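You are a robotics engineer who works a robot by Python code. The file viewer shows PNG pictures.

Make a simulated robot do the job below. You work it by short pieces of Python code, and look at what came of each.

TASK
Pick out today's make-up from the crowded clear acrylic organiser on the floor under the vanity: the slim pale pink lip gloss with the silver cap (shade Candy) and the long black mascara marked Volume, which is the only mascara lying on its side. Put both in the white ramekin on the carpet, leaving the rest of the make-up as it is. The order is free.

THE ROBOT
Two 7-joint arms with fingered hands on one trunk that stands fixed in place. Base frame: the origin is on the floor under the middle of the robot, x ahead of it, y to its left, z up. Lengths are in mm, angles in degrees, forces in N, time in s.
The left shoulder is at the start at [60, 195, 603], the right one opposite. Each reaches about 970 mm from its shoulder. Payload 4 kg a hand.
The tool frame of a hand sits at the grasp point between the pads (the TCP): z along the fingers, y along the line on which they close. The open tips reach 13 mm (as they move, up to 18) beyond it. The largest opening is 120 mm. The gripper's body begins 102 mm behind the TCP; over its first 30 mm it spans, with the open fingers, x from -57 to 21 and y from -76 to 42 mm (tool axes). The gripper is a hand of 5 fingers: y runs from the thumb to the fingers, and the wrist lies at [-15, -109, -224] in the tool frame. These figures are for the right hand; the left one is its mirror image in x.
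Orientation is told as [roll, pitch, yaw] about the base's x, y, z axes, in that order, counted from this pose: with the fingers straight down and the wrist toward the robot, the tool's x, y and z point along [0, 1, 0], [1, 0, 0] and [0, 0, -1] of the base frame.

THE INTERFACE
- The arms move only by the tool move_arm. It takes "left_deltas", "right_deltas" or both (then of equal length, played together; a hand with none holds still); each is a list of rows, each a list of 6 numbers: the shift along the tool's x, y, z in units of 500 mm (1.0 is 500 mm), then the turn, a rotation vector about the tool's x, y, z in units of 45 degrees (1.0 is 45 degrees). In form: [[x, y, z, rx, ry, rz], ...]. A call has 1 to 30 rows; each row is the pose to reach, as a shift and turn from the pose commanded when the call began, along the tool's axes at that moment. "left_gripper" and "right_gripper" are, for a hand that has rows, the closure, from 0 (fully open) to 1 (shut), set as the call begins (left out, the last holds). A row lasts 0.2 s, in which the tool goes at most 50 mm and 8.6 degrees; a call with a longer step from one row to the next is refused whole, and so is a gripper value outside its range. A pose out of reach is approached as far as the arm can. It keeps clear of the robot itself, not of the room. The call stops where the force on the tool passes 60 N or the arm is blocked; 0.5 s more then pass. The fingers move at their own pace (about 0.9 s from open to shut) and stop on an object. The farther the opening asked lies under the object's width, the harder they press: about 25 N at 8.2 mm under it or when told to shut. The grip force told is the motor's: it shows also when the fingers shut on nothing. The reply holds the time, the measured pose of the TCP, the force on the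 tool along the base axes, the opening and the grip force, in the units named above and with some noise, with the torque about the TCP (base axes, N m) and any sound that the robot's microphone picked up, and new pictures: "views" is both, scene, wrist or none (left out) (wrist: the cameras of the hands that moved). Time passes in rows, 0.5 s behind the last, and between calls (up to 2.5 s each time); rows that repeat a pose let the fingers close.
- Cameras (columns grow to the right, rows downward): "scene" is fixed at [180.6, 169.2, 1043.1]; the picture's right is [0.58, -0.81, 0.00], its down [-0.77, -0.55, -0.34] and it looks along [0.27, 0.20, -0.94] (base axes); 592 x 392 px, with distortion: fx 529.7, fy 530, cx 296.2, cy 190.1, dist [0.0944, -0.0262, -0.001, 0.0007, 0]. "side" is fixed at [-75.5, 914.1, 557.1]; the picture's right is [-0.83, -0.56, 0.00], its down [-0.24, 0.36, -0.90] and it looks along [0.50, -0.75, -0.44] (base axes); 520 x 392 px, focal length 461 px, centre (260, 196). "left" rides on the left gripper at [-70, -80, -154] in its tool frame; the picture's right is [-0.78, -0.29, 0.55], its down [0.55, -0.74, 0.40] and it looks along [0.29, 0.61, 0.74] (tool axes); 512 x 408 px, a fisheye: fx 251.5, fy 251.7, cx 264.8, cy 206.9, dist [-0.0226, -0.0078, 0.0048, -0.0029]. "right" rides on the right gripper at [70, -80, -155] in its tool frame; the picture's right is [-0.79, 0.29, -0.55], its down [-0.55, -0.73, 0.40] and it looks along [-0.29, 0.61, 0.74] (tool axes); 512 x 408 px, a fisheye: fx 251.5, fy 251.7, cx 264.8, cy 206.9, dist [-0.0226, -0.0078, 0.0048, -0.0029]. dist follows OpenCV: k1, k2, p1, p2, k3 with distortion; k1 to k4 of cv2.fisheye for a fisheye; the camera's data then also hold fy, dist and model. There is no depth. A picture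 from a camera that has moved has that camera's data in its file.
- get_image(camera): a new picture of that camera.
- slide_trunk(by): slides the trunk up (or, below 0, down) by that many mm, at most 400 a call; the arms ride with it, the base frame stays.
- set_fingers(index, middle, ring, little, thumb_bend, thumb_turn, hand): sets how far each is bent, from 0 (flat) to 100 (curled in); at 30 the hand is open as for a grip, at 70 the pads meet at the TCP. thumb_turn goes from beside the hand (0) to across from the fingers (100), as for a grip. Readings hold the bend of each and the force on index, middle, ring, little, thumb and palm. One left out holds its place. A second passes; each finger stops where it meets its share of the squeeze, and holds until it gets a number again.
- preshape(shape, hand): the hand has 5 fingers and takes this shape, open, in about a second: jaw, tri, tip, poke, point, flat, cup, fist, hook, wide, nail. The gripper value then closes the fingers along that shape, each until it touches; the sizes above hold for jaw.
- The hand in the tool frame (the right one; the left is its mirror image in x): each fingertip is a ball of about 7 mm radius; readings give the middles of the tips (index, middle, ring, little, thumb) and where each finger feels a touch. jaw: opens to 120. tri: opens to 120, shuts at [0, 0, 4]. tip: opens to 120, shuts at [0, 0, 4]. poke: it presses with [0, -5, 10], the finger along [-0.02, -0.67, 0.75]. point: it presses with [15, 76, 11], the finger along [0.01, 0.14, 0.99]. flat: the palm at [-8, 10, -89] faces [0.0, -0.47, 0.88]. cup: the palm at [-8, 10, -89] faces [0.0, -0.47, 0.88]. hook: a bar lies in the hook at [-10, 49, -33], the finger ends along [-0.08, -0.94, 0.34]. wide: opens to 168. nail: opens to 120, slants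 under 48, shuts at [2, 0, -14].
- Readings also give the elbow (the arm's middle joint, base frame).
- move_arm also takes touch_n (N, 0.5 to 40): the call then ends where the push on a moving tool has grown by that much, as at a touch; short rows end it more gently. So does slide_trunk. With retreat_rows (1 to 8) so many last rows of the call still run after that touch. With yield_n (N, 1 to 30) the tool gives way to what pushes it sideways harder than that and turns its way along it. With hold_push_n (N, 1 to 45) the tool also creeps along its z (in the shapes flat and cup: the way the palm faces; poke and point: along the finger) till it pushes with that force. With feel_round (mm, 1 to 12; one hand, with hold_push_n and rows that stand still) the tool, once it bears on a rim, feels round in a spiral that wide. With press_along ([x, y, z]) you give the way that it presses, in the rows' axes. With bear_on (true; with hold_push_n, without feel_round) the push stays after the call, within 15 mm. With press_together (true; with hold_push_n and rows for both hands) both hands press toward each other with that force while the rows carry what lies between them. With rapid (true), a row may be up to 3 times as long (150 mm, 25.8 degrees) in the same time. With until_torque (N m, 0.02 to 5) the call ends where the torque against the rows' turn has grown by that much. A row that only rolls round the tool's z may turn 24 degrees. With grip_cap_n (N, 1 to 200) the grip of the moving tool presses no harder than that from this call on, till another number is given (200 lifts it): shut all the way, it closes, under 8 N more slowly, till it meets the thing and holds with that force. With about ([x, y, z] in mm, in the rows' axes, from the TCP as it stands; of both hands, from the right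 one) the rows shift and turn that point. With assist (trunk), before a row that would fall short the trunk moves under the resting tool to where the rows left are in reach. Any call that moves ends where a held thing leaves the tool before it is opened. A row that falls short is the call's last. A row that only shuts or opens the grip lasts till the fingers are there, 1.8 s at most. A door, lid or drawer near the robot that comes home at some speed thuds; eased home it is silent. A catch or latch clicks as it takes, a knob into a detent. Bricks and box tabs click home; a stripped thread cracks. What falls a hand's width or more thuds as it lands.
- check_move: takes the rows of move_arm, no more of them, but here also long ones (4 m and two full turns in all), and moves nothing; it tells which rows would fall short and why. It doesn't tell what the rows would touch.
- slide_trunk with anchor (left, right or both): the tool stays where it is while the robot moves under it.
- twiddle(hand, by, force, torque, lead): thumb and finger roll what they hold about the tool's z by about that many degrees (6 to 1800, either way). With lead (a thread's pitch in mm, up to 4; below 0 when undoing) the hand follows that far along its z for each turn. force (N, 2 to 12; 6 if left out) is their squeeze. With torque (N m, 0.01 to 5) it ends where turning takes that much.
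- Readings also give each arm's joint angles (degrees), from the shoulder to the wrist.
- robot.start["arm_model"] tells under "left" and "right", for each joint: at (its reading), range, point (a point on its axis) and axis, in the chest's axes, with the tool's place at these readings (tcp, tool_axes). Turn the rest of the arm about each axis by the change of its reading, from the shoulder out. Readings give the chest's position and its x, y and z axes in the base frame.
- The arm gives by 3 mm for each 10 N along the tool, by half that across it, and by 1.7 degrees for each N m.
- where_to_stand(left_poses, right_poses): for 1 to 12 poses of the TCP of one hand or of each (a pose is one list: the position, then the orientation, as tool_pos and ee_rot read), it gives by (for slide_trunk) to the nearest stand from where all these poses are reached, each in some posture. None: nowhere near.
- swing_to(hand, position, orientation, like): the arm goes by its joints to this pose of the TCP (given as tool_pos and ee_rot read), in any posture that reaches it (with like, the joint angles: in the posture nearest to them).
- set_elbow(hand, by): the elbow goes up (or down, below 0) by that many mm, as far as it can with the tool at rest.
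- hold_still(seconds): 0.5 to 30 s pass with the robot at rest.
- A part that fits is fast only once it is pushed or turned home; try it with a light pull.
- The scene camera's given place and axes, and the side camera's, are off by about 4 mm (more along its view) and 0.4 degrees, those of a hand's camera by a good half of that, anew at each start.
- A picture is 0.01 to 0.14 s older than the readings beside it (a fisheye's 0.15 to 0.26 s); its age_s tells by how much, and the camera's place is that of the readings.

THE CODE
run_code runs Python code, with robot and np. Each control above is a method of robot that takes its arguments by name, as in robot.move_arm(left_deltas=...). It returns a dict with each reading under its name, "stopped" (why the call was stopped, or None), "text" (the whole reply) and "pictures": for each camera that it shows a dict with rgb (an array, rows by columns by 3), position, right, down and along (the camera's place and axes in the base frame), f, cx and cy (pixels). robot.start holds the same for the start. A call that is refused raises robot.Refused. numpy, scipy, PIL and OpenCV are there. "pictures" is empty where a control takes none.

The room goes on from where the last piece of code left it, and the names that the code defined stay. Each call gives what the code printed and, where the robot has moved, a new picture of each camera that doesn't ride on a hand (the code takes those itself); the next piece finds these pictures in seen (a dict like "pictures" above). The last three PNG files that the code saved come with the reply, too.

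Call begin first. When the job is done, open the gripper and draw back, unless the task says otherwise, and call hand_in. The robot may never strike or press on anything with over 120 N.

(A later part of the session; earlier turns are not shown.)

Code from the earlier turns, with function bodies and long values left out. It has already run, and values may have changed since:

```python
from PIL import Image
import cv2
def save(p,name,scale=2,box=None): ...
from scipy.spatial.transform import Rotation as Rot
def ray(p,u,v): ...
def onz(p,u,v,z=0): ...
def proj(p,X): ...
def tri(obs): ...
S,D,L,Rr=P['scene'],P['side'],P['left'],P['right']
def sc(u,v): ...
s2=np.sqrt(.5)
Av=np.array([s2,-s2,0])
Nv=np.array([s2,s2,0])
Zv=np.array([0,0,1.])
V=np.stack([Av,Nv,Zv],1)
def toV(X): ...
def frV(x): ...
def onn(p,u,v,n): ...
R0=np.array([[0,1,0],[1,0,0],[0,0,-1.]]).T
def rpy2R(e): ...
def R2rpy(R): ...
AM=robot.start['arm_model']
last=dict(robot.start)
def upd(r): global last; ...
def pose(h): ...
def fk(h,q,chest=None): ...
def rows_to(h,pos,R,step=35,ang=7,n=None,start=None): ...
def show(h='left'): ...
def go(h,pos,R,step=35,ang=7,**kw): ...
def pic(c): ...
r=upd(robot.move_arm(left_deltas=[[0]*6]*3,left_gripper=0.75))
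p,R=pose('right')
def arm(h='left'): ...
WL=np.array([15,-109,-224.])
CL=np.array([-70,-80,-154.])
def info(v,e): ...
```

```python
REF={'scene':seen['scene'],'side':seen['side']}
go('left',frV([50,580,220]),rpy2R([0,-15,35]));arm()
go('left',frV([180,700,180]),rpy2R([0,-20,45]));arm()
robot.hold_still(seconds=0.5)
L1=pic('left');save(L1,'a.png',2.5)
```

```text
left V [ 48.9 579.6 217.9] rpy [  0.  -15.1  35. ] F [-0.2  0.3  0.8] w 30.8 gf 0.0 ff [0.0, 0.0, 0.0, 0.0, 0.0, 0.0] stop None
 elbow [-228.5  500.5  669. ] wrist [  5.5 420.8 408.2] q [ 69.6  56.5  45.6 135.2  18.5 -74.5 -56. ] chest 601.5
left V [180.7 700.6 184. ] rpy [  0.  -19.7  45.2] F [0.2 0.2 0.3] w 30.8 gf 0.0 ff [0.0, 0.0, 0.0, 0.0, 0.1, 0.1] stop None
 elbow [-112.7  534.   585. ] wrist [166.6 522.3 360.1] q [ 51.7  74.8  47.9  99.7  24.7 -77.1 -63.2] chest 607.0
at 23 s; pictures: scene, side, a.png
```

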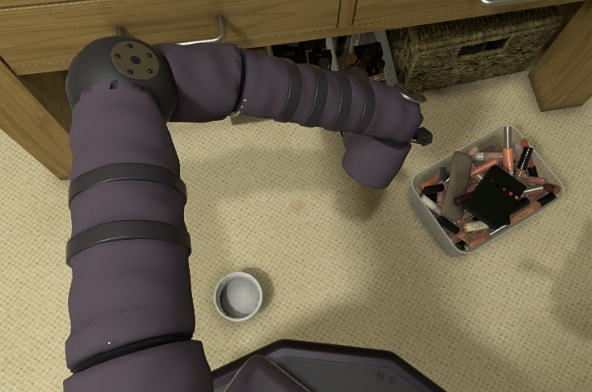

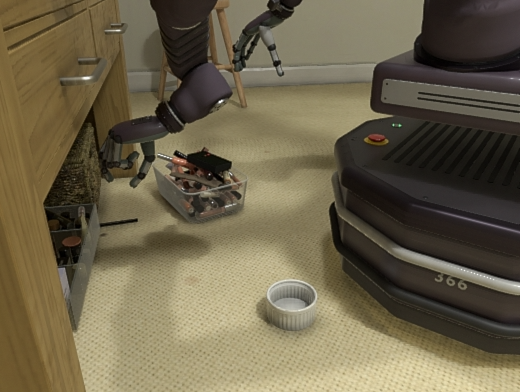

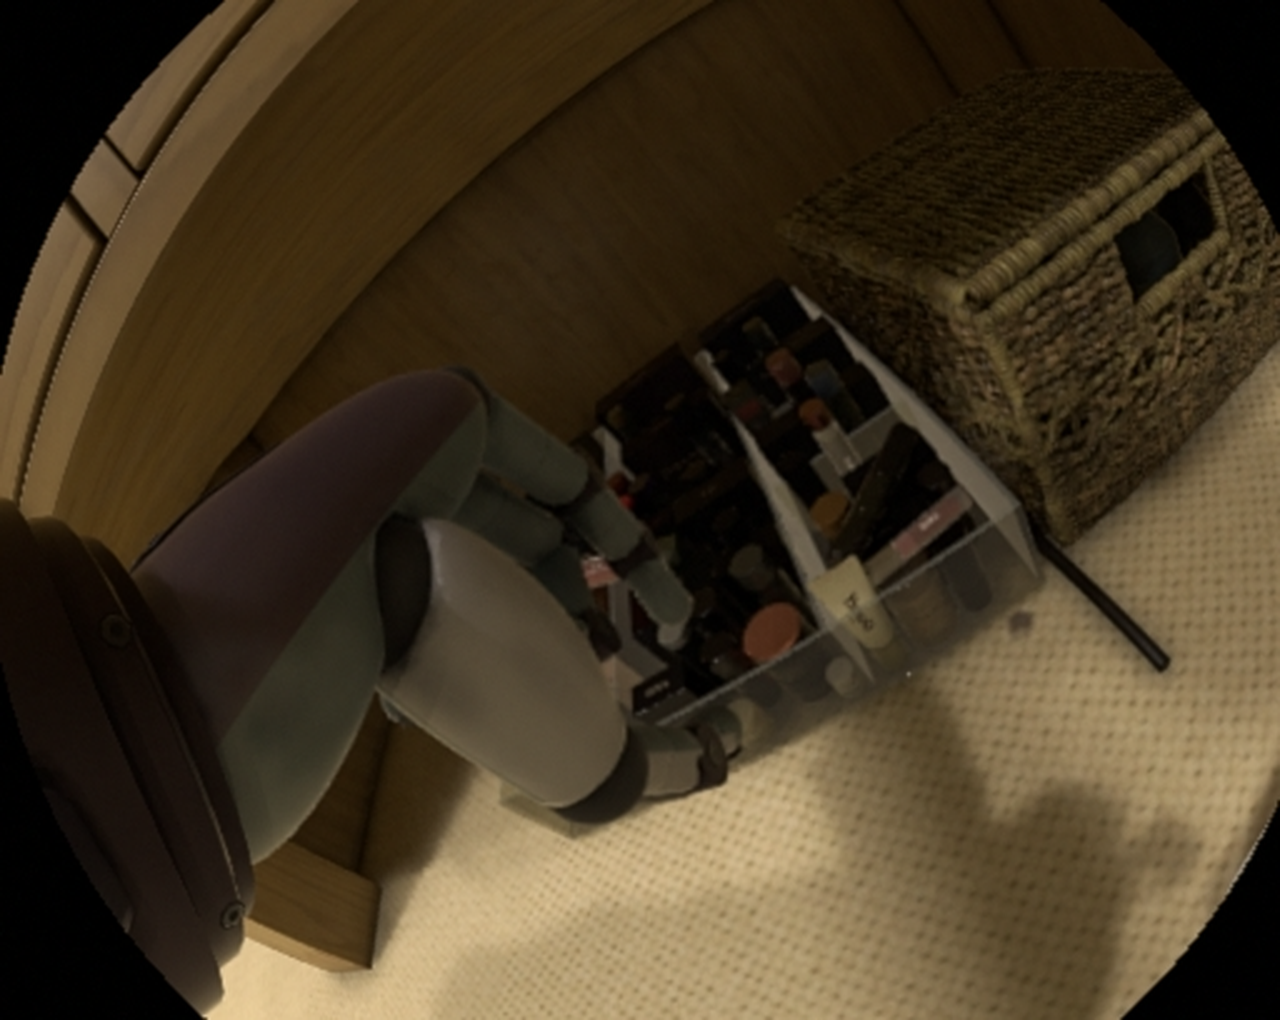

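```python
def apic(c,n=4):
    ps=[pic(c) for _ in range(n)]
    p=dict(ps[-1]);p['rgb']=np.mean([q['rgb'].astype(np.float32) for q in ps],0)
    for k in ('position','right','down','along'): p[k]=np.mean([q[k] for q in ps],0)
    return p
def virt(p,tv,half=75,size=1000):
    # virtual upright pinhole looking at target (V frame), +-half mm
    o=np.array(p['position'],float);t=frV(tv);al=t-o;d=np.linalg.norm(al);al/=d
    rt=Av-al*(Av@al) if abs(Av@al)<0.75 else np.cross(al,Zv)
    rt/=np.linalg.norm(rt);dn=np.cross(al,rt)
    f=size/2*d/half;c=(size-1)/2
    u,v=np.meshgrid(np.arange(size),np.arange(size))
    X=o+(((u-c)/f)[...,None]*rt+((v-c)/f)[...,None]*dn+al)*100
    uv=proj(p,X.reshape(-1,3)).reshape(size,size,2).astype(np.float32)
    im=cv2.remap(p['rgb'].astype(np.float32),uv[...,0],uv[...,1],cv2.INTER_LANCZOS4)
    return dict(rgb=im,position=o,right=rt,down=dn,along=al,f=f,cx=c,cy=c)
def tone(im,g=0.55,gain=1.0):
    return (np.clip(np.clip(im,0,255)/255*gain,0,1)**g*255).astype(np.uint8)
def sv(p,name,g=0.55,gain=1.2,marks=None):
    im=tone(p['rgb'],g,gain).copy()
    for k in range(100,im.shape[1],100):
        cv2.line(im,(k,0),(k,8),(0,255,255),1);cv2.putText(im,str(k),(k-14,22),0,0.4,(0,255,255),1)
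    for k in range(100,im.shape[0],100):
        cv2.line(im,(0,k),(8,k),(0,255,255),1);cv2.putText(im,str(k),(10,k+4),0,0.4,(0,255,255),1)
    if marks is not None:
        for u,v in proj(p,np.array([frV(m) for m in marks])):
            cv2.drawMarker(im,(int(round(u)),int(round(v))),(0,255,0),cv2.MARKER_CROSS,10,1)
    Image.fromarray(im).save(name)
upd(robot.slide_trunk(by=-25,anchor='left'));show();arm()
go('left',frV([185,810,150]),rpy2R([0,-25,45]),step=25);arm()
upd(robot.hold_still(seconds=0.5));show()
L2=apic('left');v2=virt(L2,[255,835,65],85);sv(v2,'a.png');save(tone(L2['rgb'],0.7),'b.png',2)
```

```text
left V [181.2 700.7 183.9] rpy [ -0.1 -19.7  45.2] F [ 0.6 -0.5  0.4] w 30.8 gf 0.1 ff [0.0, 0.0, 0.0, 0.0, 0.0, 0.0] stop None
 elbow [-115.7  533.4  577.9] wrist [167.9 521.1 359. ] q [ 51.9  72.1  49.3 101.8  26.7 -77.6 -63.9] chest 583.2
left V [185.  807.7 151.2] rpy [  0.  -25.   44.8] F [ 0.3 -0.4 -0.1] w 30.8 gf 0.0 ff [0.0, 0.1, 0.0, 0.1, 0.0, 0.0] stop None
 elbow [-92.3 532.3 539.4] wrist [170.2 614.8 308.5] q [ 49.   78.5  46.8  80.3  20.3 -65.  -67.3] chest 580.2
left V [185.  807.9 150.8] rpy [ -0.1 -25.1  44.8] F [-0.8 -0.7 -0.1] w 30.8 gf 0.0 ff [0.0, 0.1, 0.0, 0.0, 0.0, 0.0] stop None
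at 26 s; pictures: scene, side, a.png, b.png
```

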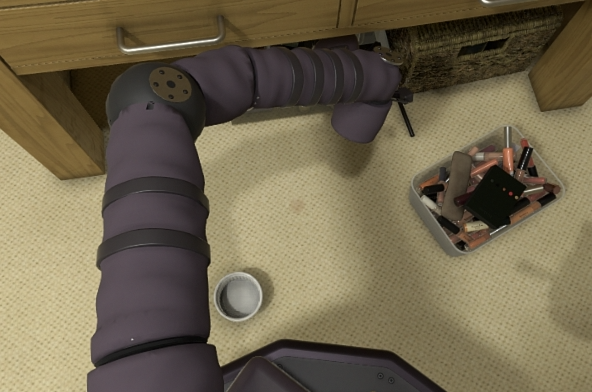

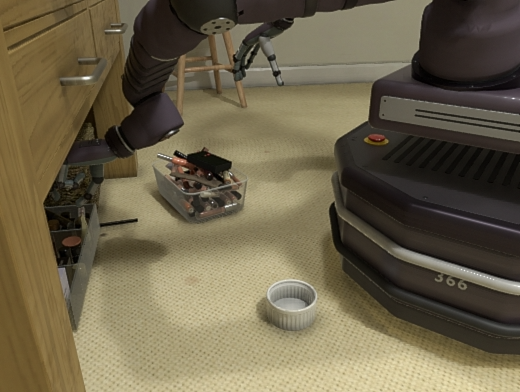

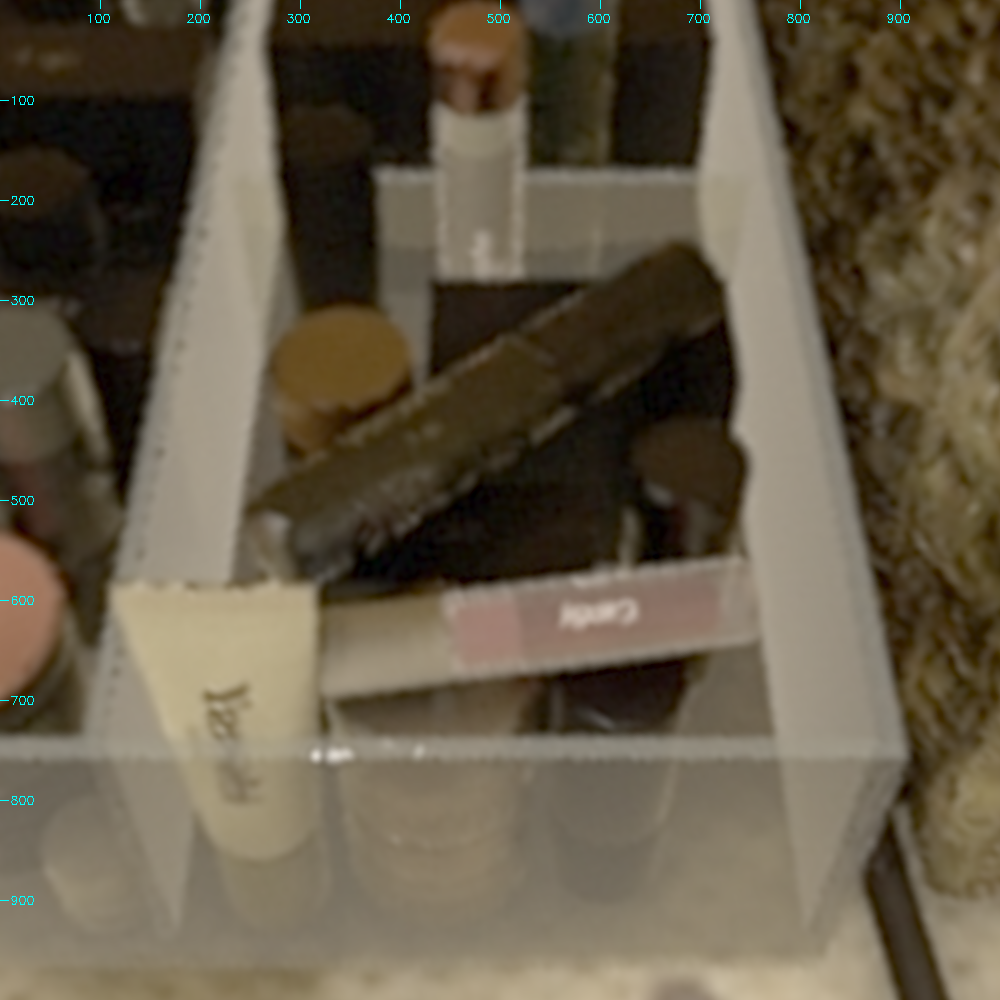

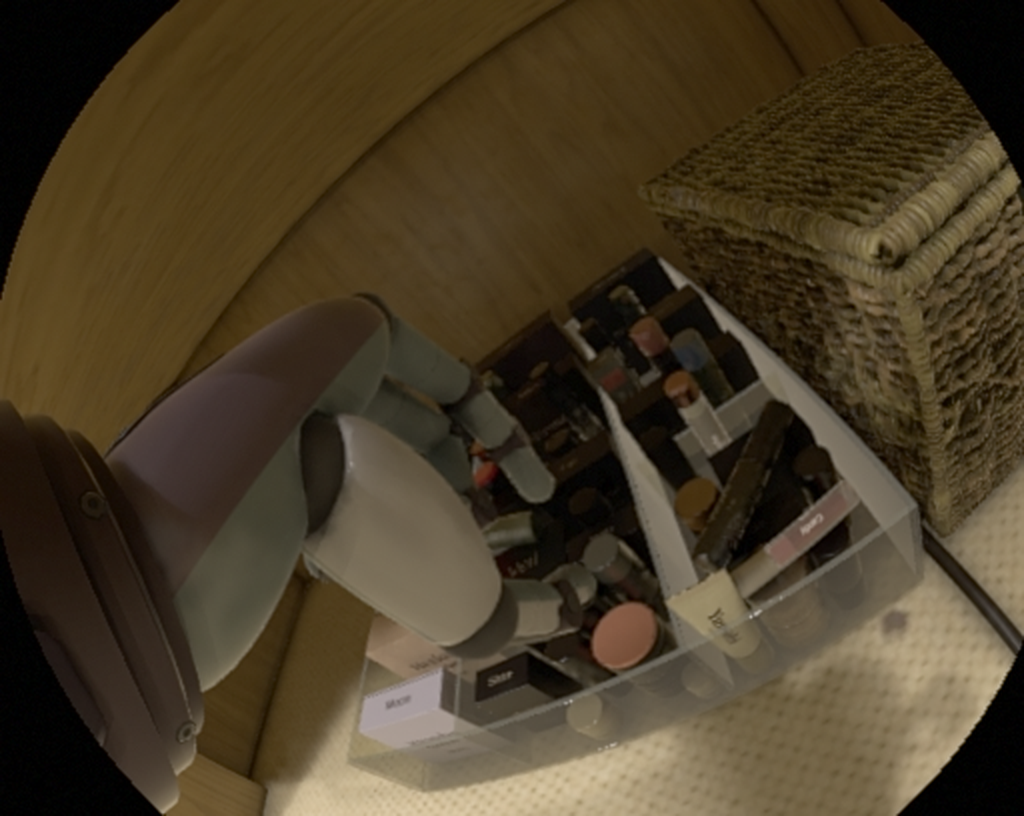

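```python
def view(v,e,name,tv=[255,835,65],half=85):
    go('left',frV(v),rpy2R(e),step=25,ang=5);arm()
    upd(robot.hold_still(seconds=0.6))
    p=apic('left');q=virt(p,tv,half);sv(q,name);print('cam',toV(p['position']));return p,q
L3,v3=view([95,835,150],[0,-25,45],'a.png')
L4,v4=view([190,875,145],[0,-32,45],'b.png')
L5,v5=view([235,835,150],[-20,-22,70],'c.png')
```

```text
left V [ 93.6 837.4 150.3] rpy [ -0.1 -24.9  44.9] F [-0.6 -0.2 -0.6] w 30.8 gf 0.0 ff [0.0, 0.1, 0.1, 0.1, 0.0, 0.0] stop None
 elbow [-152.5  530.9  560.8] wrist [ 77.7 645.8 309.7] q [ 57.9  73.1  44.6  84.1  17.4 -57.8 -64.5] chest 582.6
cam [163.1 697.6 257.2]
left V [191.3 873.3 144.3] rpy [  0.3 -32.   45.2] F [ 0.1 -0.1  0.2] w 30.8 gf 0.0 ff [0.1, 0.0, 0.1, 0.1, 0.1, 0.1] stop None
 elbow [-60.5 525.  511. ] wrist [179.1 661.8 279.4] q [ 45.5  85.   46.7  64.9  11.8 -60.1 -66.3] chest 584.7
cam [262.3 721.3 231.3]
left V [235.7 835.1 148.8] rpy [-19.9 -22.2  69.7] F [0.1 0.5 0.2] w 30.8 gf 0.0 ff [0.1, 0.0, 0.1, 0.0, 0.0, 0.0] stop None
 elbow [-49.2 521.  499.1] wrist [228.7 636.4 302.6] q [ 44.8  88.1  55.4  65.7  18.7 -68.2 -53.2] chest 584.5
cam [304.6 715.7 275.7]
at 32 s; pictures: scene, side, a.png, b.png, c.png
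```

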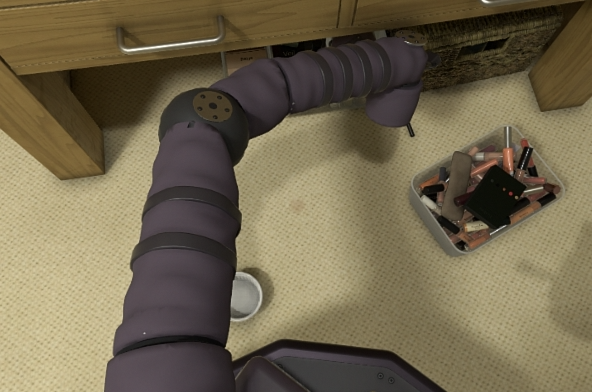

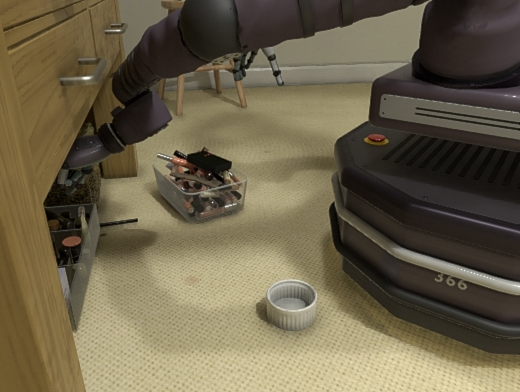

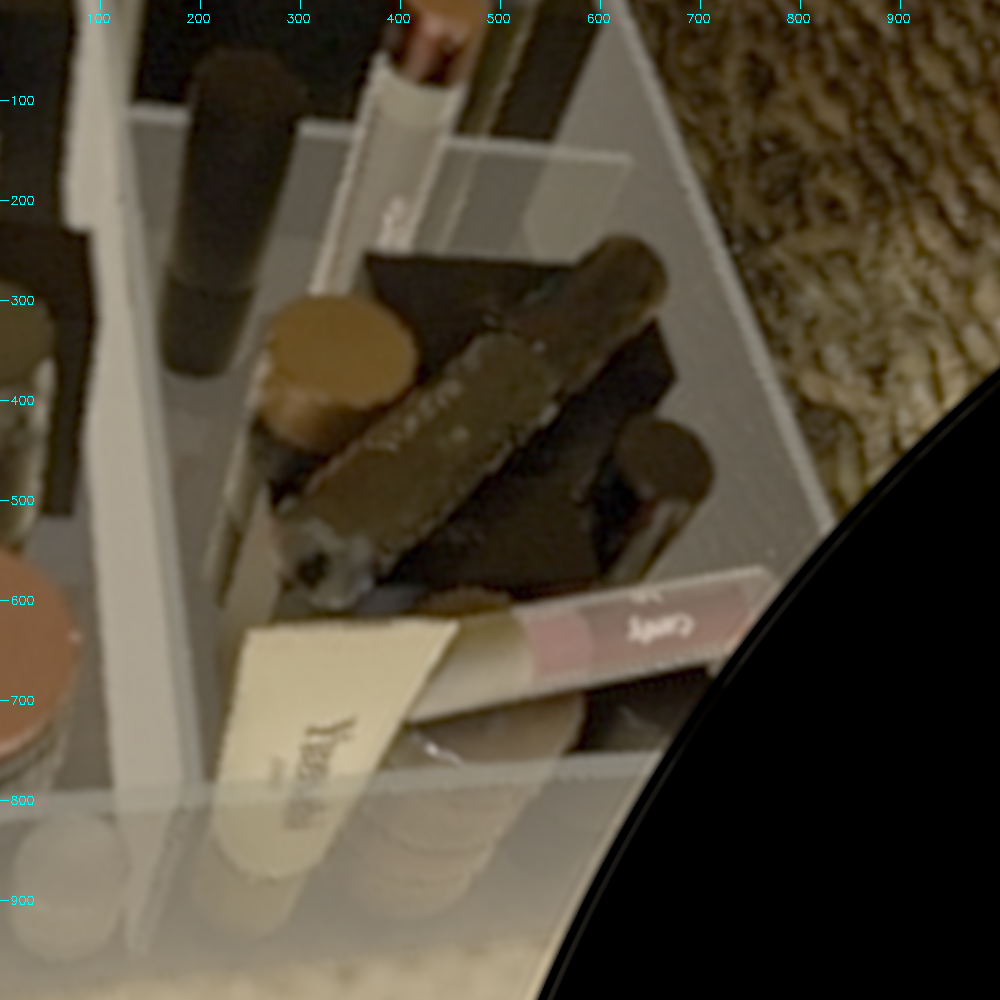

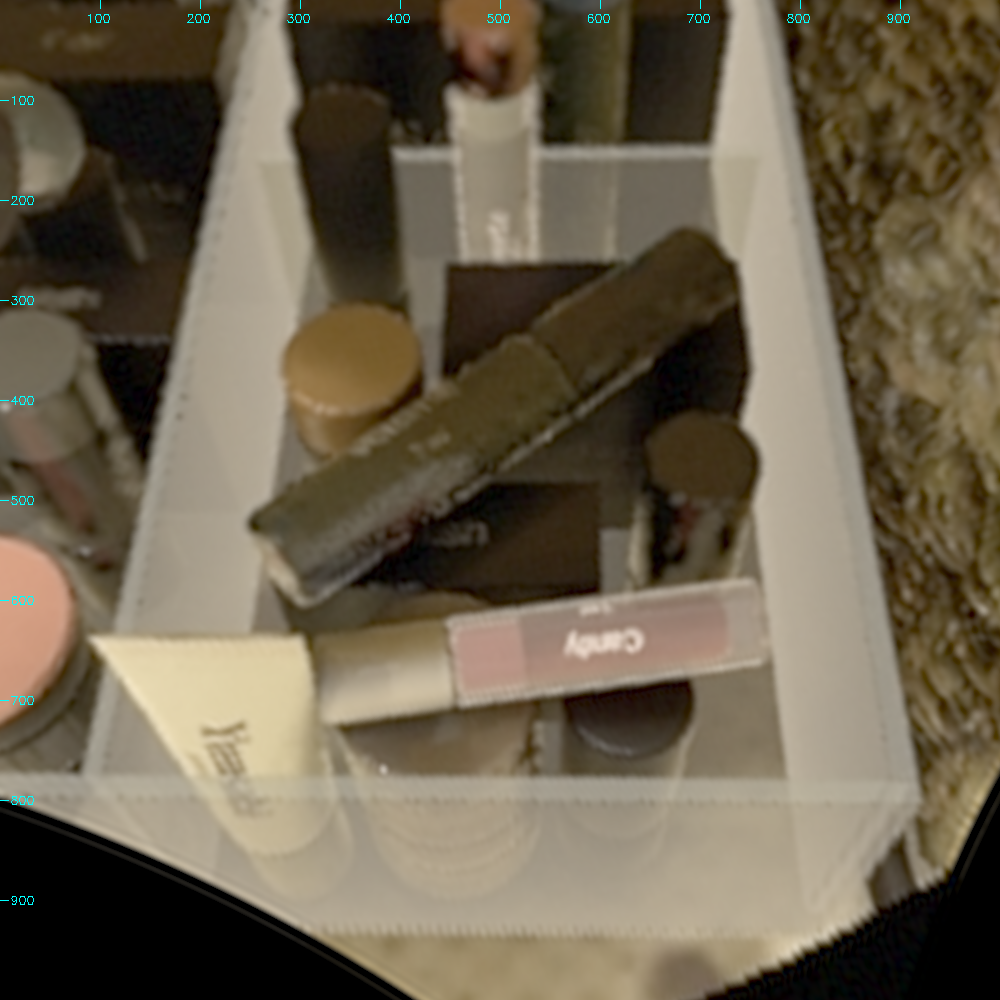

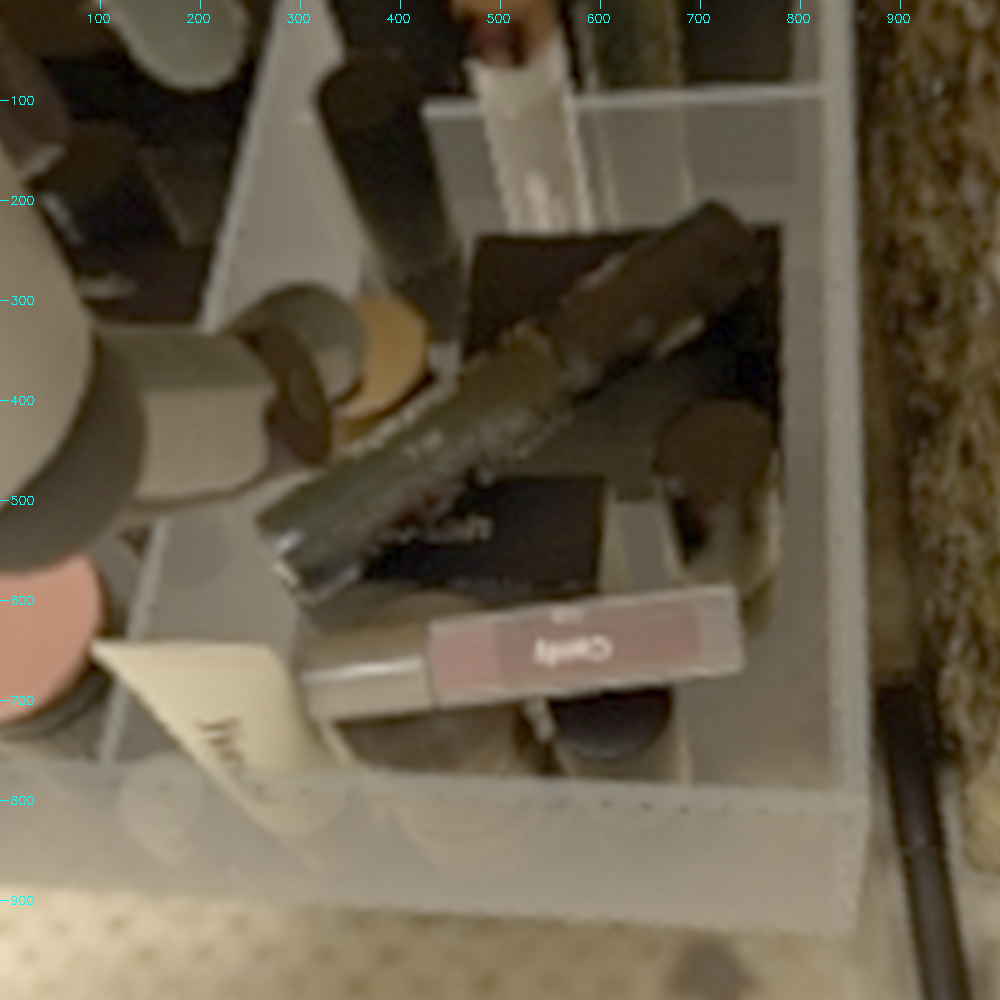

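```python
VS={2:v2,3:v3,4:v4,5:v5}
F={'candy':{2:(598,612),3:(660,629),4:(603,641),5:(572,650)},
'gl far right':{2:(743,557),3:(760,568),4:(755,580),5:(735,587)},
'gl near right':{2:(762,640),4:(768,663),5:(743,670)},
'gl junc far':{2:(447,592),3:(520,606),4:(450,618),5:(430,622)},
'gl junc near':{2:(455,675),3:(533,695),4:(457,706),5:(437,708)},
'gl left near':{2:(325,696),3:(408,722),4:(328,724),5:(315,718)},
'orange':{2:(342,355),3:(343,348),4:(352,357)},
'darkcap':{2:(688,455),3:(665,462),4:(702,457),5:(712,443)},
'frontdark near edge':{2:(622,730),4:(630,755),5:(610,757)},
'tubeL':{2:(112,587),3:(247,630),4:(92,637),5:(95,645)},
'tubeR':{2:(318,585),3:(458,621),4:(305,635),5:(268,647)},
'7ml':{2:(423,433),3:(452,437),4:(430,443),5:(422,445)},
'masL':{2:(275,548),3:(322,565),4:(277,563),5:(283,560)},
'masR':{2:(700,270),3:(625,278),4:(712,258),5:(738,230)},
'masJ':{2:(535,365),3:(528,358),4:(552,368),5:(555,355)},
'corner':{2:(905,755),4:(920,800),5:(868,808)},
'boxBL':{2:(432,282),3:(365,254),4:(445,265),5:(475,237)},
'sboxFR':{4:(598,483),5:(605,476)},
'blackstick':{2:(322,135),3:(247,85),4:(342,118),5:(367,92)},
'whitestick':{2:(477,35),4:(490,10)},
'divR':{3:(632,158),4:(760,155),5:(825,90),2:(748,178)}}
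FX={}
for k,o in F.items():
    X,e=tri([(VS[i],*uv) for i,uv in o.items()]);FX[k]=toV(X);print(k,toV(X),e)
```

```text
candy [270.8 802.5  76.1] [1.1 0.4 0.4 0.6]
gl far right [294.5 814.8  73.5] [1.4 0.2 0.6 0.8]
gl near right [296.3 803.7  67.4] [0.6 0.5 0.2]
gl junc far [248.2 806.8  75.9] [1.2 0.5 0.6 0.6]
gl junc near [249.4 794.9  70.4] [1.2 0.2 0.5 0.7]
gl left near [229.8 793.   68.1] [1.1 0.4 0.7 0.6]
orange [228.5 857.4  76.8] [1. 0. 1.]
darkcap [289.7 845.5  63.9] [1.8 1.1 0.8 1.3]
frontdark near edge [275.2 792.6  58.4] [1.4 0.8 0.7]
tubeL [202.2 794.7  92.3] [0.9 0.2 0.5 0.6]
tubeR [230.6 794.2  93.9] [0.6 0.1 0.7 0.2]
7ml [243.4 838.3  77.4] [1.1 0.3 0.8 0.4]
masL [220.1 819.4  70.7] [1.1 0.7 0.4 1.1]
masR [294.2 890.   67. ] [1.6 2.  1.  0.2]
masJ [263.1 859.1  72.9] [1.8 0.9 1.5 0.6]
corner [314.2 781.6  70.1] [0.8 0.9 0.4]
boxBL [242.5 896.5  60. ] [0.9 0.3 0.3 0.6]
sboxFR [272.  842.6  59.5] [0.2 0.2]
blackstick [220.5 922.7  75.6] [1.6 0.4 0.7 1.3]
whitestick [250.6 952.9  80.3] [0.5 0.5]
divR [309.5 930.9  59.5] [0.7 1.  0.5 1. ]
at 32 s; pictures: none, as the robot has not moved
```

```python
go('left',frV([170,700,170]),rpy2R([0,-20,50]),step=25,ang=5)
go('left',frV([130,560,200]),rpy2R([0,0,45]),step=30,ang=5);arm()
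upd(robot.preshape(shape='fist',hand='right'))
Rw=rpy2R([0,-45,85]);CR=np.array([70,-80,-155.])
camv=np.array([330,420,290.]);pt=frV(camv)-Rw@CR
print(toV(pt),toV(pt+Rw@np.array([-15,-109,-224.])))
print(robot.check_move(right_deltas=rows_to('right',pt,Rw,n=15))['text'])
Rw=rpy2R([0,-50,60]);pt=frV(camv)-Rw@CR
print(toV(pt),toV(pt+Rw@np.array([-15,-109,-224.])))
print(robot.check_move(right_deltas=rows_to('right',pt,Rw,n=15))['text'])
```

```text
left V [168.4 702.9 171. ] rpy [ -0.2 -19.9  50.3] F [ 0.7  0.3 -0.2] w 30.8 gf 0.0 ff [0.0, 0.0, 0.1, 0.0, 0.0, 0.0] stop None
left V [131.9 557.2 199.8] rpy [ 0.1 -0.1 45.1] F [ 0.1  0.6 -0.6] w 30.8 gf 0.1 ff [0.0, 0.0, 0.0, 0.0, 0.1, 0.0] stop None
 elbow [-180.4  524.3  608.6] wrist [115.9 448.9 424.8] q [ 62.1  66.2  56.4 120.8  45.  -77.9 -66.4] chest 586.7
[276.8 592.3 237. ] [439.7 421.6 318.3]
every row is in reach
right fingertips at the last pose, as now bent (base frame): [[606.0, 171.0, 276.0], [620.0, 169.0, 272.0], [633.0, 162.0, 276.0], [646.0, 159.0, 277.0], [592.0, 232.0, 276.0]]
[353.6 602.5 251.7] [430.6 372.9 312.1]
every row is in reach
right fingertips at the last pose, as now bent (base frame): [[645.0, 130.0, 286.0], [657.0, 123.0, 282.0], [666.0, 110.0, 285.0], [676.0, 101.0, 286.0], [658.0, 191.0, 291.0]]
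at 37 s; pictures: scene, side
```

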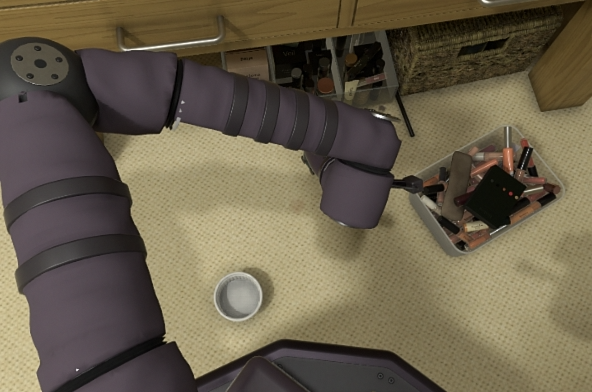

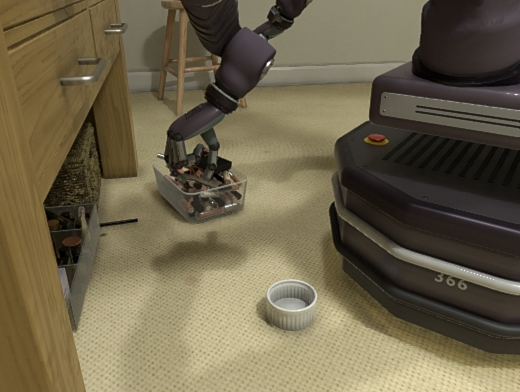

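```python
go('left',frV([110,540,220]),rpy2R([0,0,45]))
Rw=rpy2R([0,-45,92]);camv=np.array([325,445,275.]);pt=frV(camv)-Rw@CR
print(toV(pt),toV(pt+Rw@np.array([-15,-109,-224.])))
print(robot.check_move(right_deltas=rows_to('right',pt,Rw,n=18))['text'])
go('right',pt,Rw,step=25,ang=5);arm('right')
upd(robot.hold_still(seconds=0.6))
H1=apic('right');H1p=pose('left');H1t=np.array(last['left_fingertips'])
def tipsV(): 
    p,R=pose('left');return [toV(p+R@np.array(t)) for t in last['left_fingertips']]
p,R=pose('left');h1=virt(H1,toV(p+R@np.array([0,0,-40])),90);sv(h1,'a.png',0.7,1.1,marks=tipsV())
save(tone(H1['rgb'],0.8),'b.png',2)
```

```text
left V [109.2 539.4 218.4] rpy [ 0.1 -0.1 45.1] F [-0.1 -0.1  0.2] w 30.8 gf 0.1 ff [0.0, 0.0, 0.1, 0.1, 0.1, 0.1] stop None
[251.2 609.5 222. ] [433.7 459.9 303.3]
every row is in reach
right fingertips at the last pose, as now bent (base frame): [[606.0, 199.0, 265.0], [620.0, 197.0, 263.0], [635.0, 192.0, 265.0], [647.0, 190.0, 270.0], [585.0, 258.0, 260.0]]
right V [251.2 610.4 223.8] rpy [ -0.3 -45.3  92.2] F [-0.4  0.6 -0.1] w 0.0 gf 0.0 ff [0.0, 0.1, 0.0, 0.0, 0.0, 0.1] stop None
 elbow [417.6 117.5 430.8] wrist [433.4 460.2 305.8] q [ 19.1 112.1  77.   59.  -31.2  42.9 -92.6] chest 586.6
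at 43 s; pictures: scene, side, a.png, b.png
```

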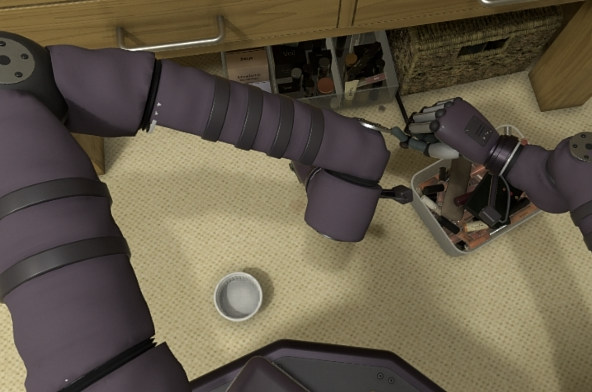

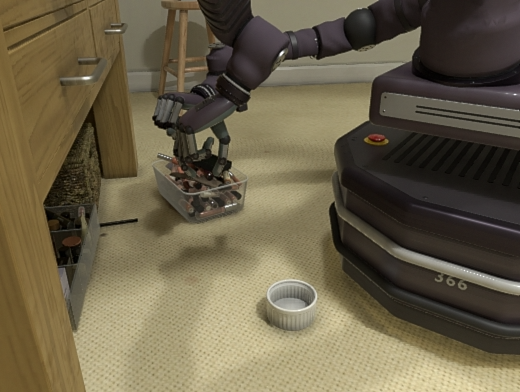

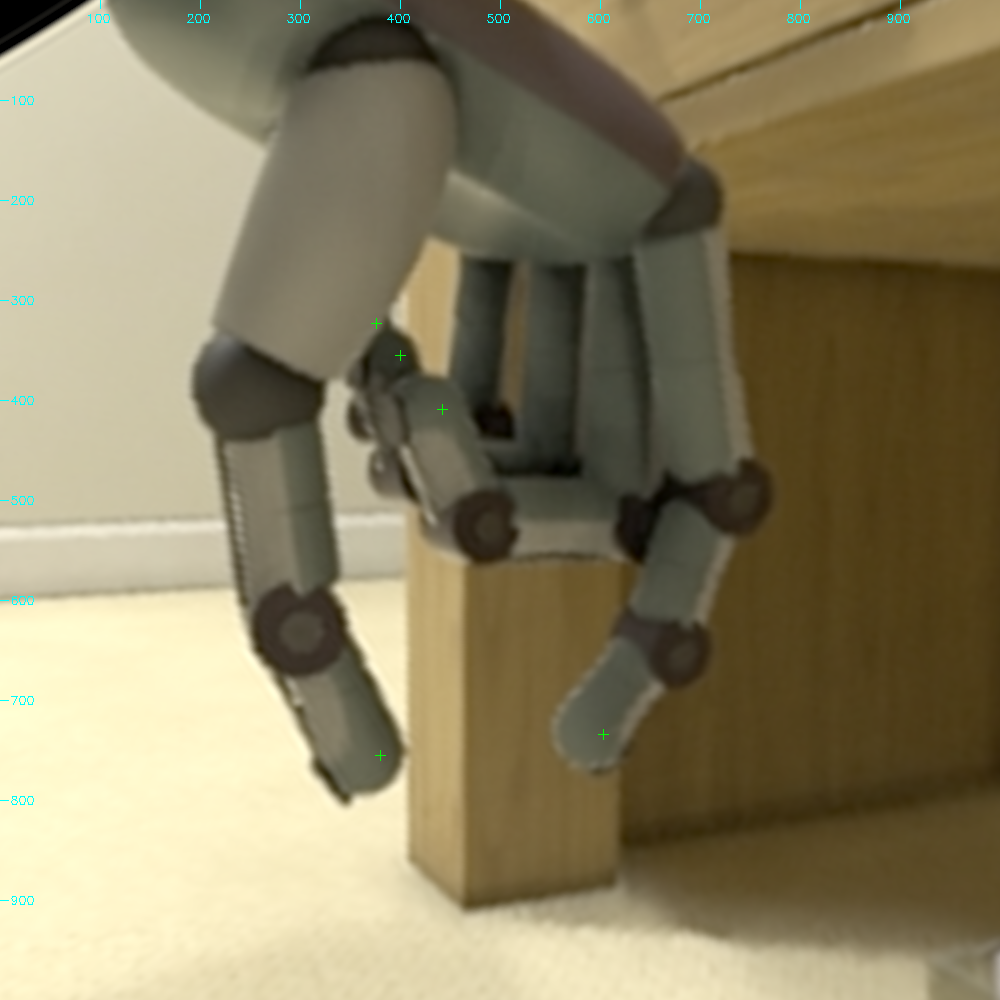

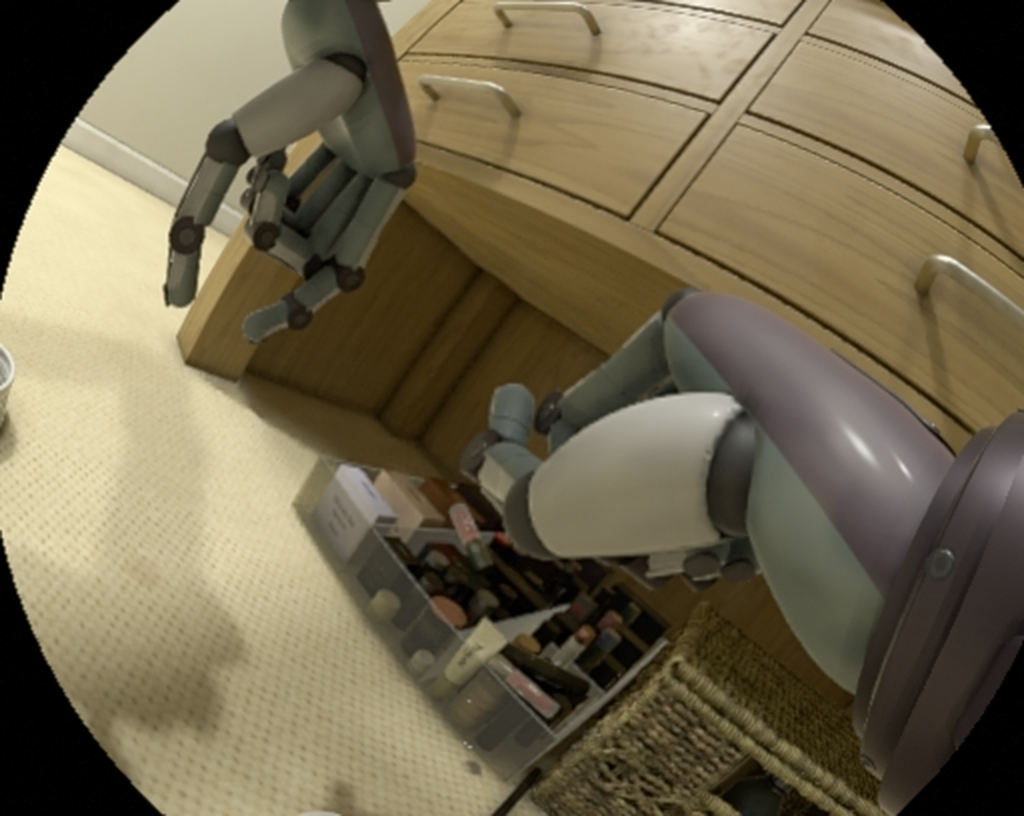

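```python
go('left',frV([110,520,220]),rpy2R([0,0,-10]));arm()
upd(robot.hold_still(seconds=0.6))
H2=apic('right');H2p=pose('left')
p,R=pose('left');h2=virt(H2,toV(p+R@np.array([0,0,-40])),90);sv(h2,'a.png',0.7,1.1,marks=tipsV())
LC=apic('left');lc=virt(LC,toV(p+R@np.array([0,0,4])),40);sv(lc,'b.png',0.7,1.1,marks=tipsV())
print(last['left_fingertips'])
print(R.T@(LC['position']-p))
```

```text
left V [110.9 522.2 222.1] rpy [ -0.2  -0.2 -10.3] F [-1.  -0.4  0.7] w 30.8 gf 0.0 ff [0.0, 0.1, 0.0, 0.0, 0.0, 0.0] stop None
 elbow [-224.4  484.7  717.6] wrist [ 11.9 472.7 449.9] q [  69.3   46.6   49.   128.6   39.5  -27.7 -101.1] chest 589.8
[[0.8, 21.9, 5.4], [8.5, -7.7, -56.3], [24.6, -10.1, -66.5], [36.6, -11.0, -73.3], [0.7, -22.6, 4.5]]
[ -70.6  -80.9 -155.3]
at 46 s; pictures: scene, side, a.png, b.png
```

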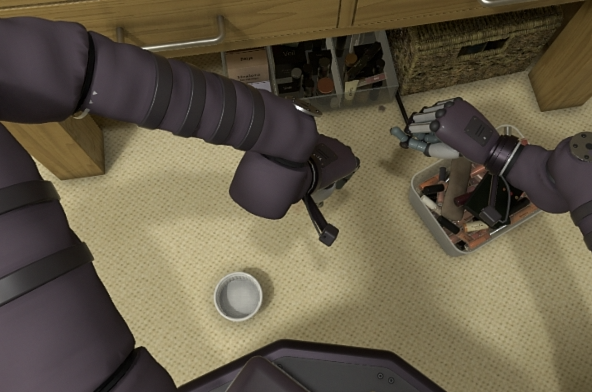

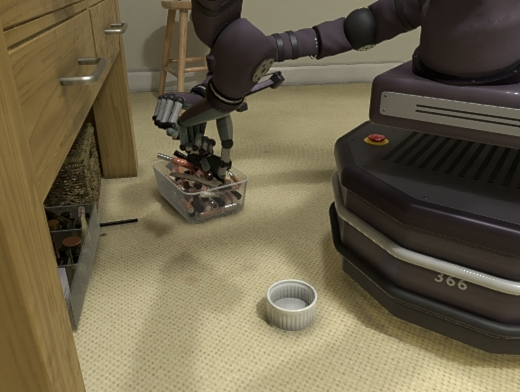

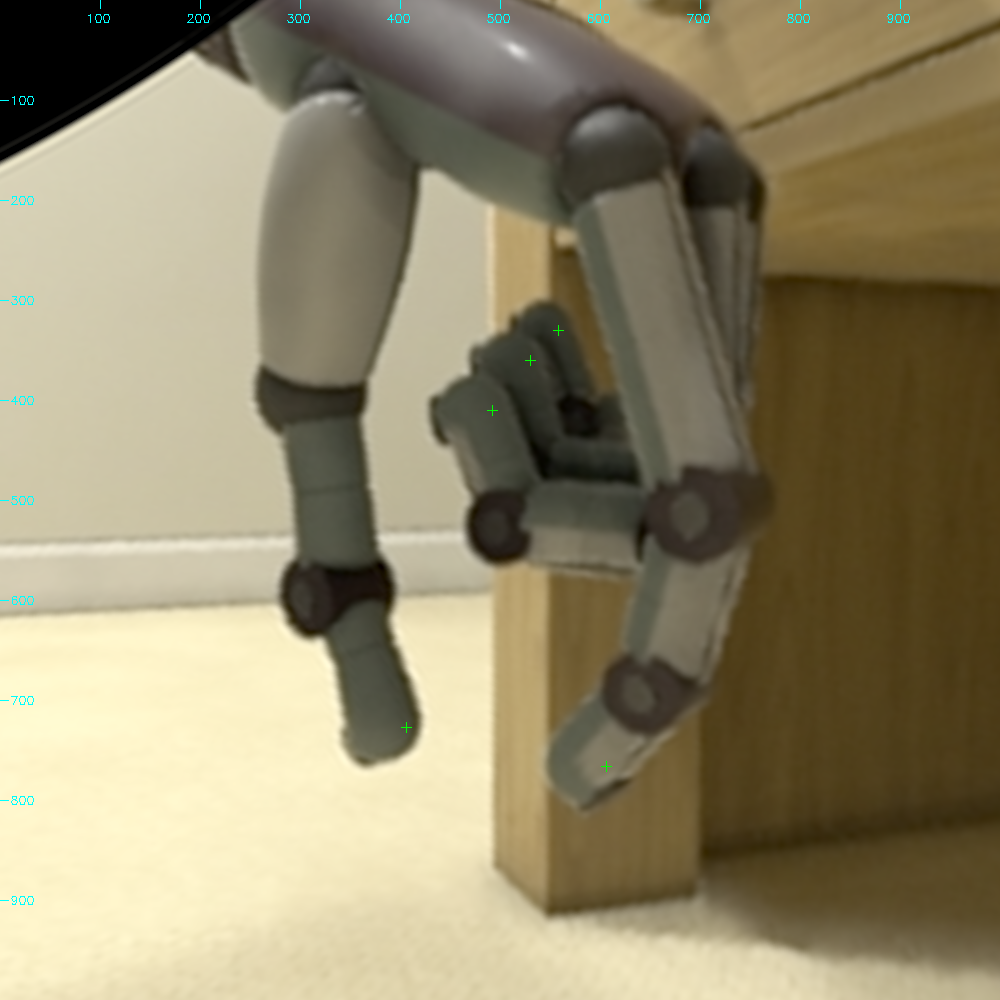

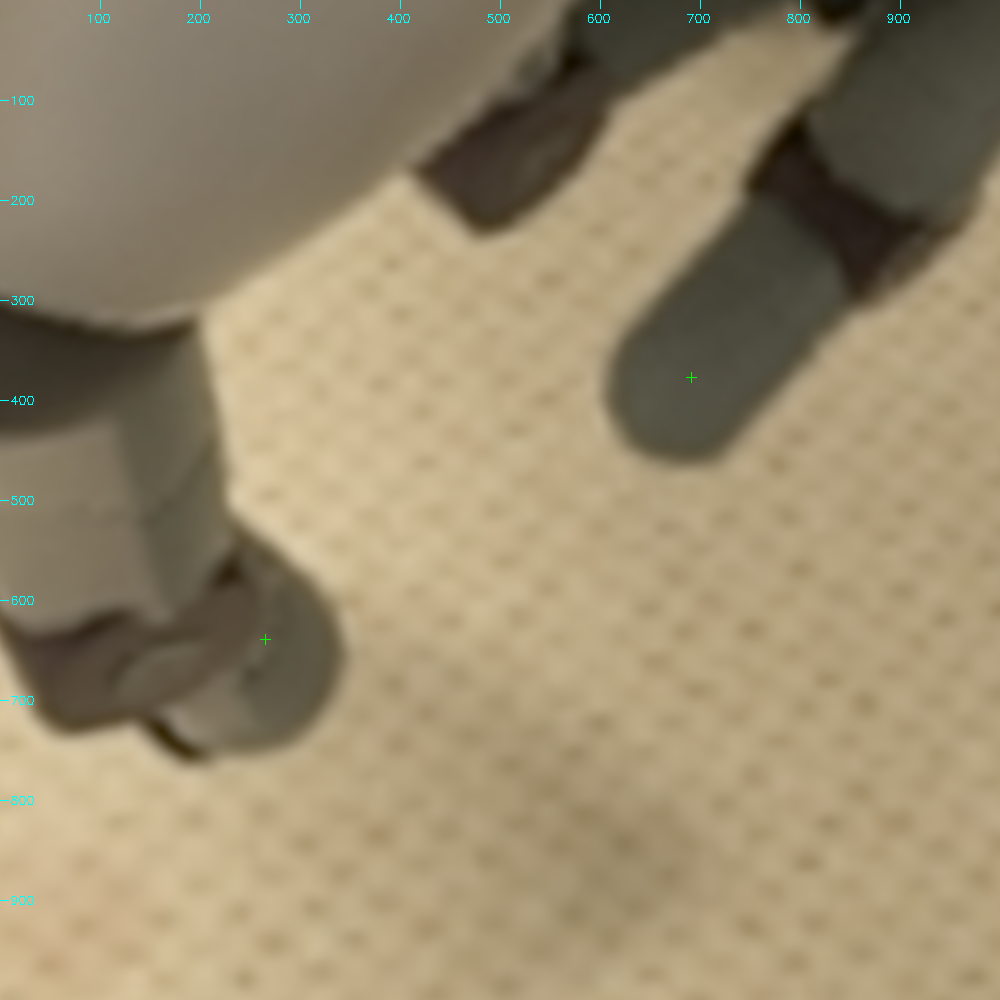

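```python
def intool(q,ps):
    p,R=ps;return dict(q,position=R.T@(q['position']-p),right=R.T@q['right'],down=R.T@q['down'],along=R.T@q['along'])
t1,t2=intool(h1,H1p),intool(h2,H2p)
for k,(a,b) in {'itip':((590,733),(585,765)),'ttip':((364,754),(382,725)),'iDIP':((683,654),(637,692)),'iPIP':((742,495),(690,516)),'mDIP':((487,526),(497,526)),'tIP':((298,632),(305,600)),'tMCP':((258,385),(312,400)),'lDIP':((362,420),(577,413)),'iMCP':((685,198),(615,158))}.items():
    print(k,*tri([(t1,a[0]+13,a[1]+2),(t2,b[0]+22,b[1]+2)]))
def onx(t,u,v,x):
    o,d=ray(t,u,v);return o+d*(x-o[0])/d[0]
print('mPIP',onx(t1,640+13,528,3),'lPIP',onx(t1,492+13,424,38),'rDIP',onx(t1,385+13,477,27))
# max shoulder-wrist reach
from scipy.optimize import least_squares
for q4 in (2,10,20,30,40,50):
    q=list(last['left_joint angles']);q[3]=q4;t,R,pts=fk('left',q);w=t+R@WL;print(q4,np.linalg.norm(w-pts[1]))
```

```text
itip [ 1.1 22.   5.6] [0. 0.]
ttip [  0.9 -23.1   4.7] [0. 0.]
iDIP [ -7.9  36.8 -10.2] [0.2 0.2]
iPIP [-11.1  47.3 -39.5] [0.4 0.4]
mDIP [  3.7   1.7 -34.6] [0.1 0.1]
tIP [ -5.9 -36.7 -19.2] [0. 0.]
tMCP [  1.2 -41.2 -59. ] [0.9 0.9]
lDIP [ 47.4  -7.6 -54.6] [1.3 1.3]
iMCP [-11.2  34.  -94. ] [0.3 0.3]
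mPIP [  3.   33.7 -33.3] lPIP [ 38.   18.  -52.8] rDIP [ 27.   -9.8 -42.8]
2 709.0601298072587
10 708.8303000471982
20 703.71271548336
30 693.2669749442546
40 677.5738464966078
50 656.7548230687067
at 46 s; pictures: none, as the robot has not moved
```

```python
go('right',frV([470,430,320]),rpy2R([0,-20,35]),step=30,ang=6);arm('right')
go('left',frV([150,650,180]),rpy2R([0,-25,45]),step=30,ang=6)
L6,v6=view([200,790,135],[0,-52,45],'a.png',[260,805,65],65)
L7,v7=view([215,850,140],[0,-45,45],'b.png',[260,805,65],65)
L8,v8=view([235,810,135],[-8,-14,55],'c.png',[260,805,65],65)
```

```text
right V [469.8 428.6 319.6] rpy [ -0.1 -20.2  35.1] F [ 0.3 -0.3  0.2] w 0.0 gf 0.1 ff [0.0, 0.0, 0.0, 0.0, 0.0, 0.0] stop None
 elbow [479.    2.7 755.3] wrist [455.2 249.3 494.1] q [ 19.4  49.8  34.1 111.7  14.  -21.9 -65.3] chest 589.9
left V [148.6 649.5 179.5] rpy [  0.5 -25.   44.9] F [ 0.1 -0.3  1. ] w 30.8 gf 0.1 ff [0.0, 0.1, 0.0, 0.0, 0.1, 0.1] stop None
left V [200.9 789.6 138.5] rpy [  0.  -52.1  45.3] F [ 0.8 -0.5  0.9] w 30.8 gf 0.0 ff [0.0, 0.0, 0.0, 0.0, 0.0, 0.0] stop None
 elbow [-76.7 501.6 438.5] wrist [187.6 547.1 192.6] q [ 51.1  96.8  47.8  79.6 -19.9 -88.  -59.5] chest 586.5
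cam [271.9 617.4 171.3]
left V [217.  850.  139.3] rpy [ -0.4 -45.   45.1] F [-0.6  0.1  0.3] w 30.8 gf 0.0 ff [0.1, 0.1, 0.0, 0.0, 0.0, 0.0] stop None
 elbow [-60.9 505.8 451.1] wrist [200.2 616.  224.3] q [ 48.5  95.9  53.9  67.8 -12.6 -72.7 -63.5] chest 587.0
cam [286.  682.5 193.1]
left V [240.7 789.1 128.9] rpy [ -7.9 -14.3  53.8] F [-0.6 -0.8 -0.3] w 30.8 gf 0.1 ff [0.0, 0.1, 0.0, 0.0, 0.0, 0.0] stop stopped in row 7 (left hand): the arm was blocked (forearm on something outside); the commanded pose is now the measured one
 elbow [-85.9 517.1 475.7] wrist [218.4 625.  318.6] q [ 52.   91.7  65.6  71.6  21.7 -65.4 -78.6] chest 586.5
cam [304.3 678.3 266.9]
at 60 s; hardest press of base, trunk or arm so far: 67 N; pictures: scene, side, a.png, b.png, c.png
```

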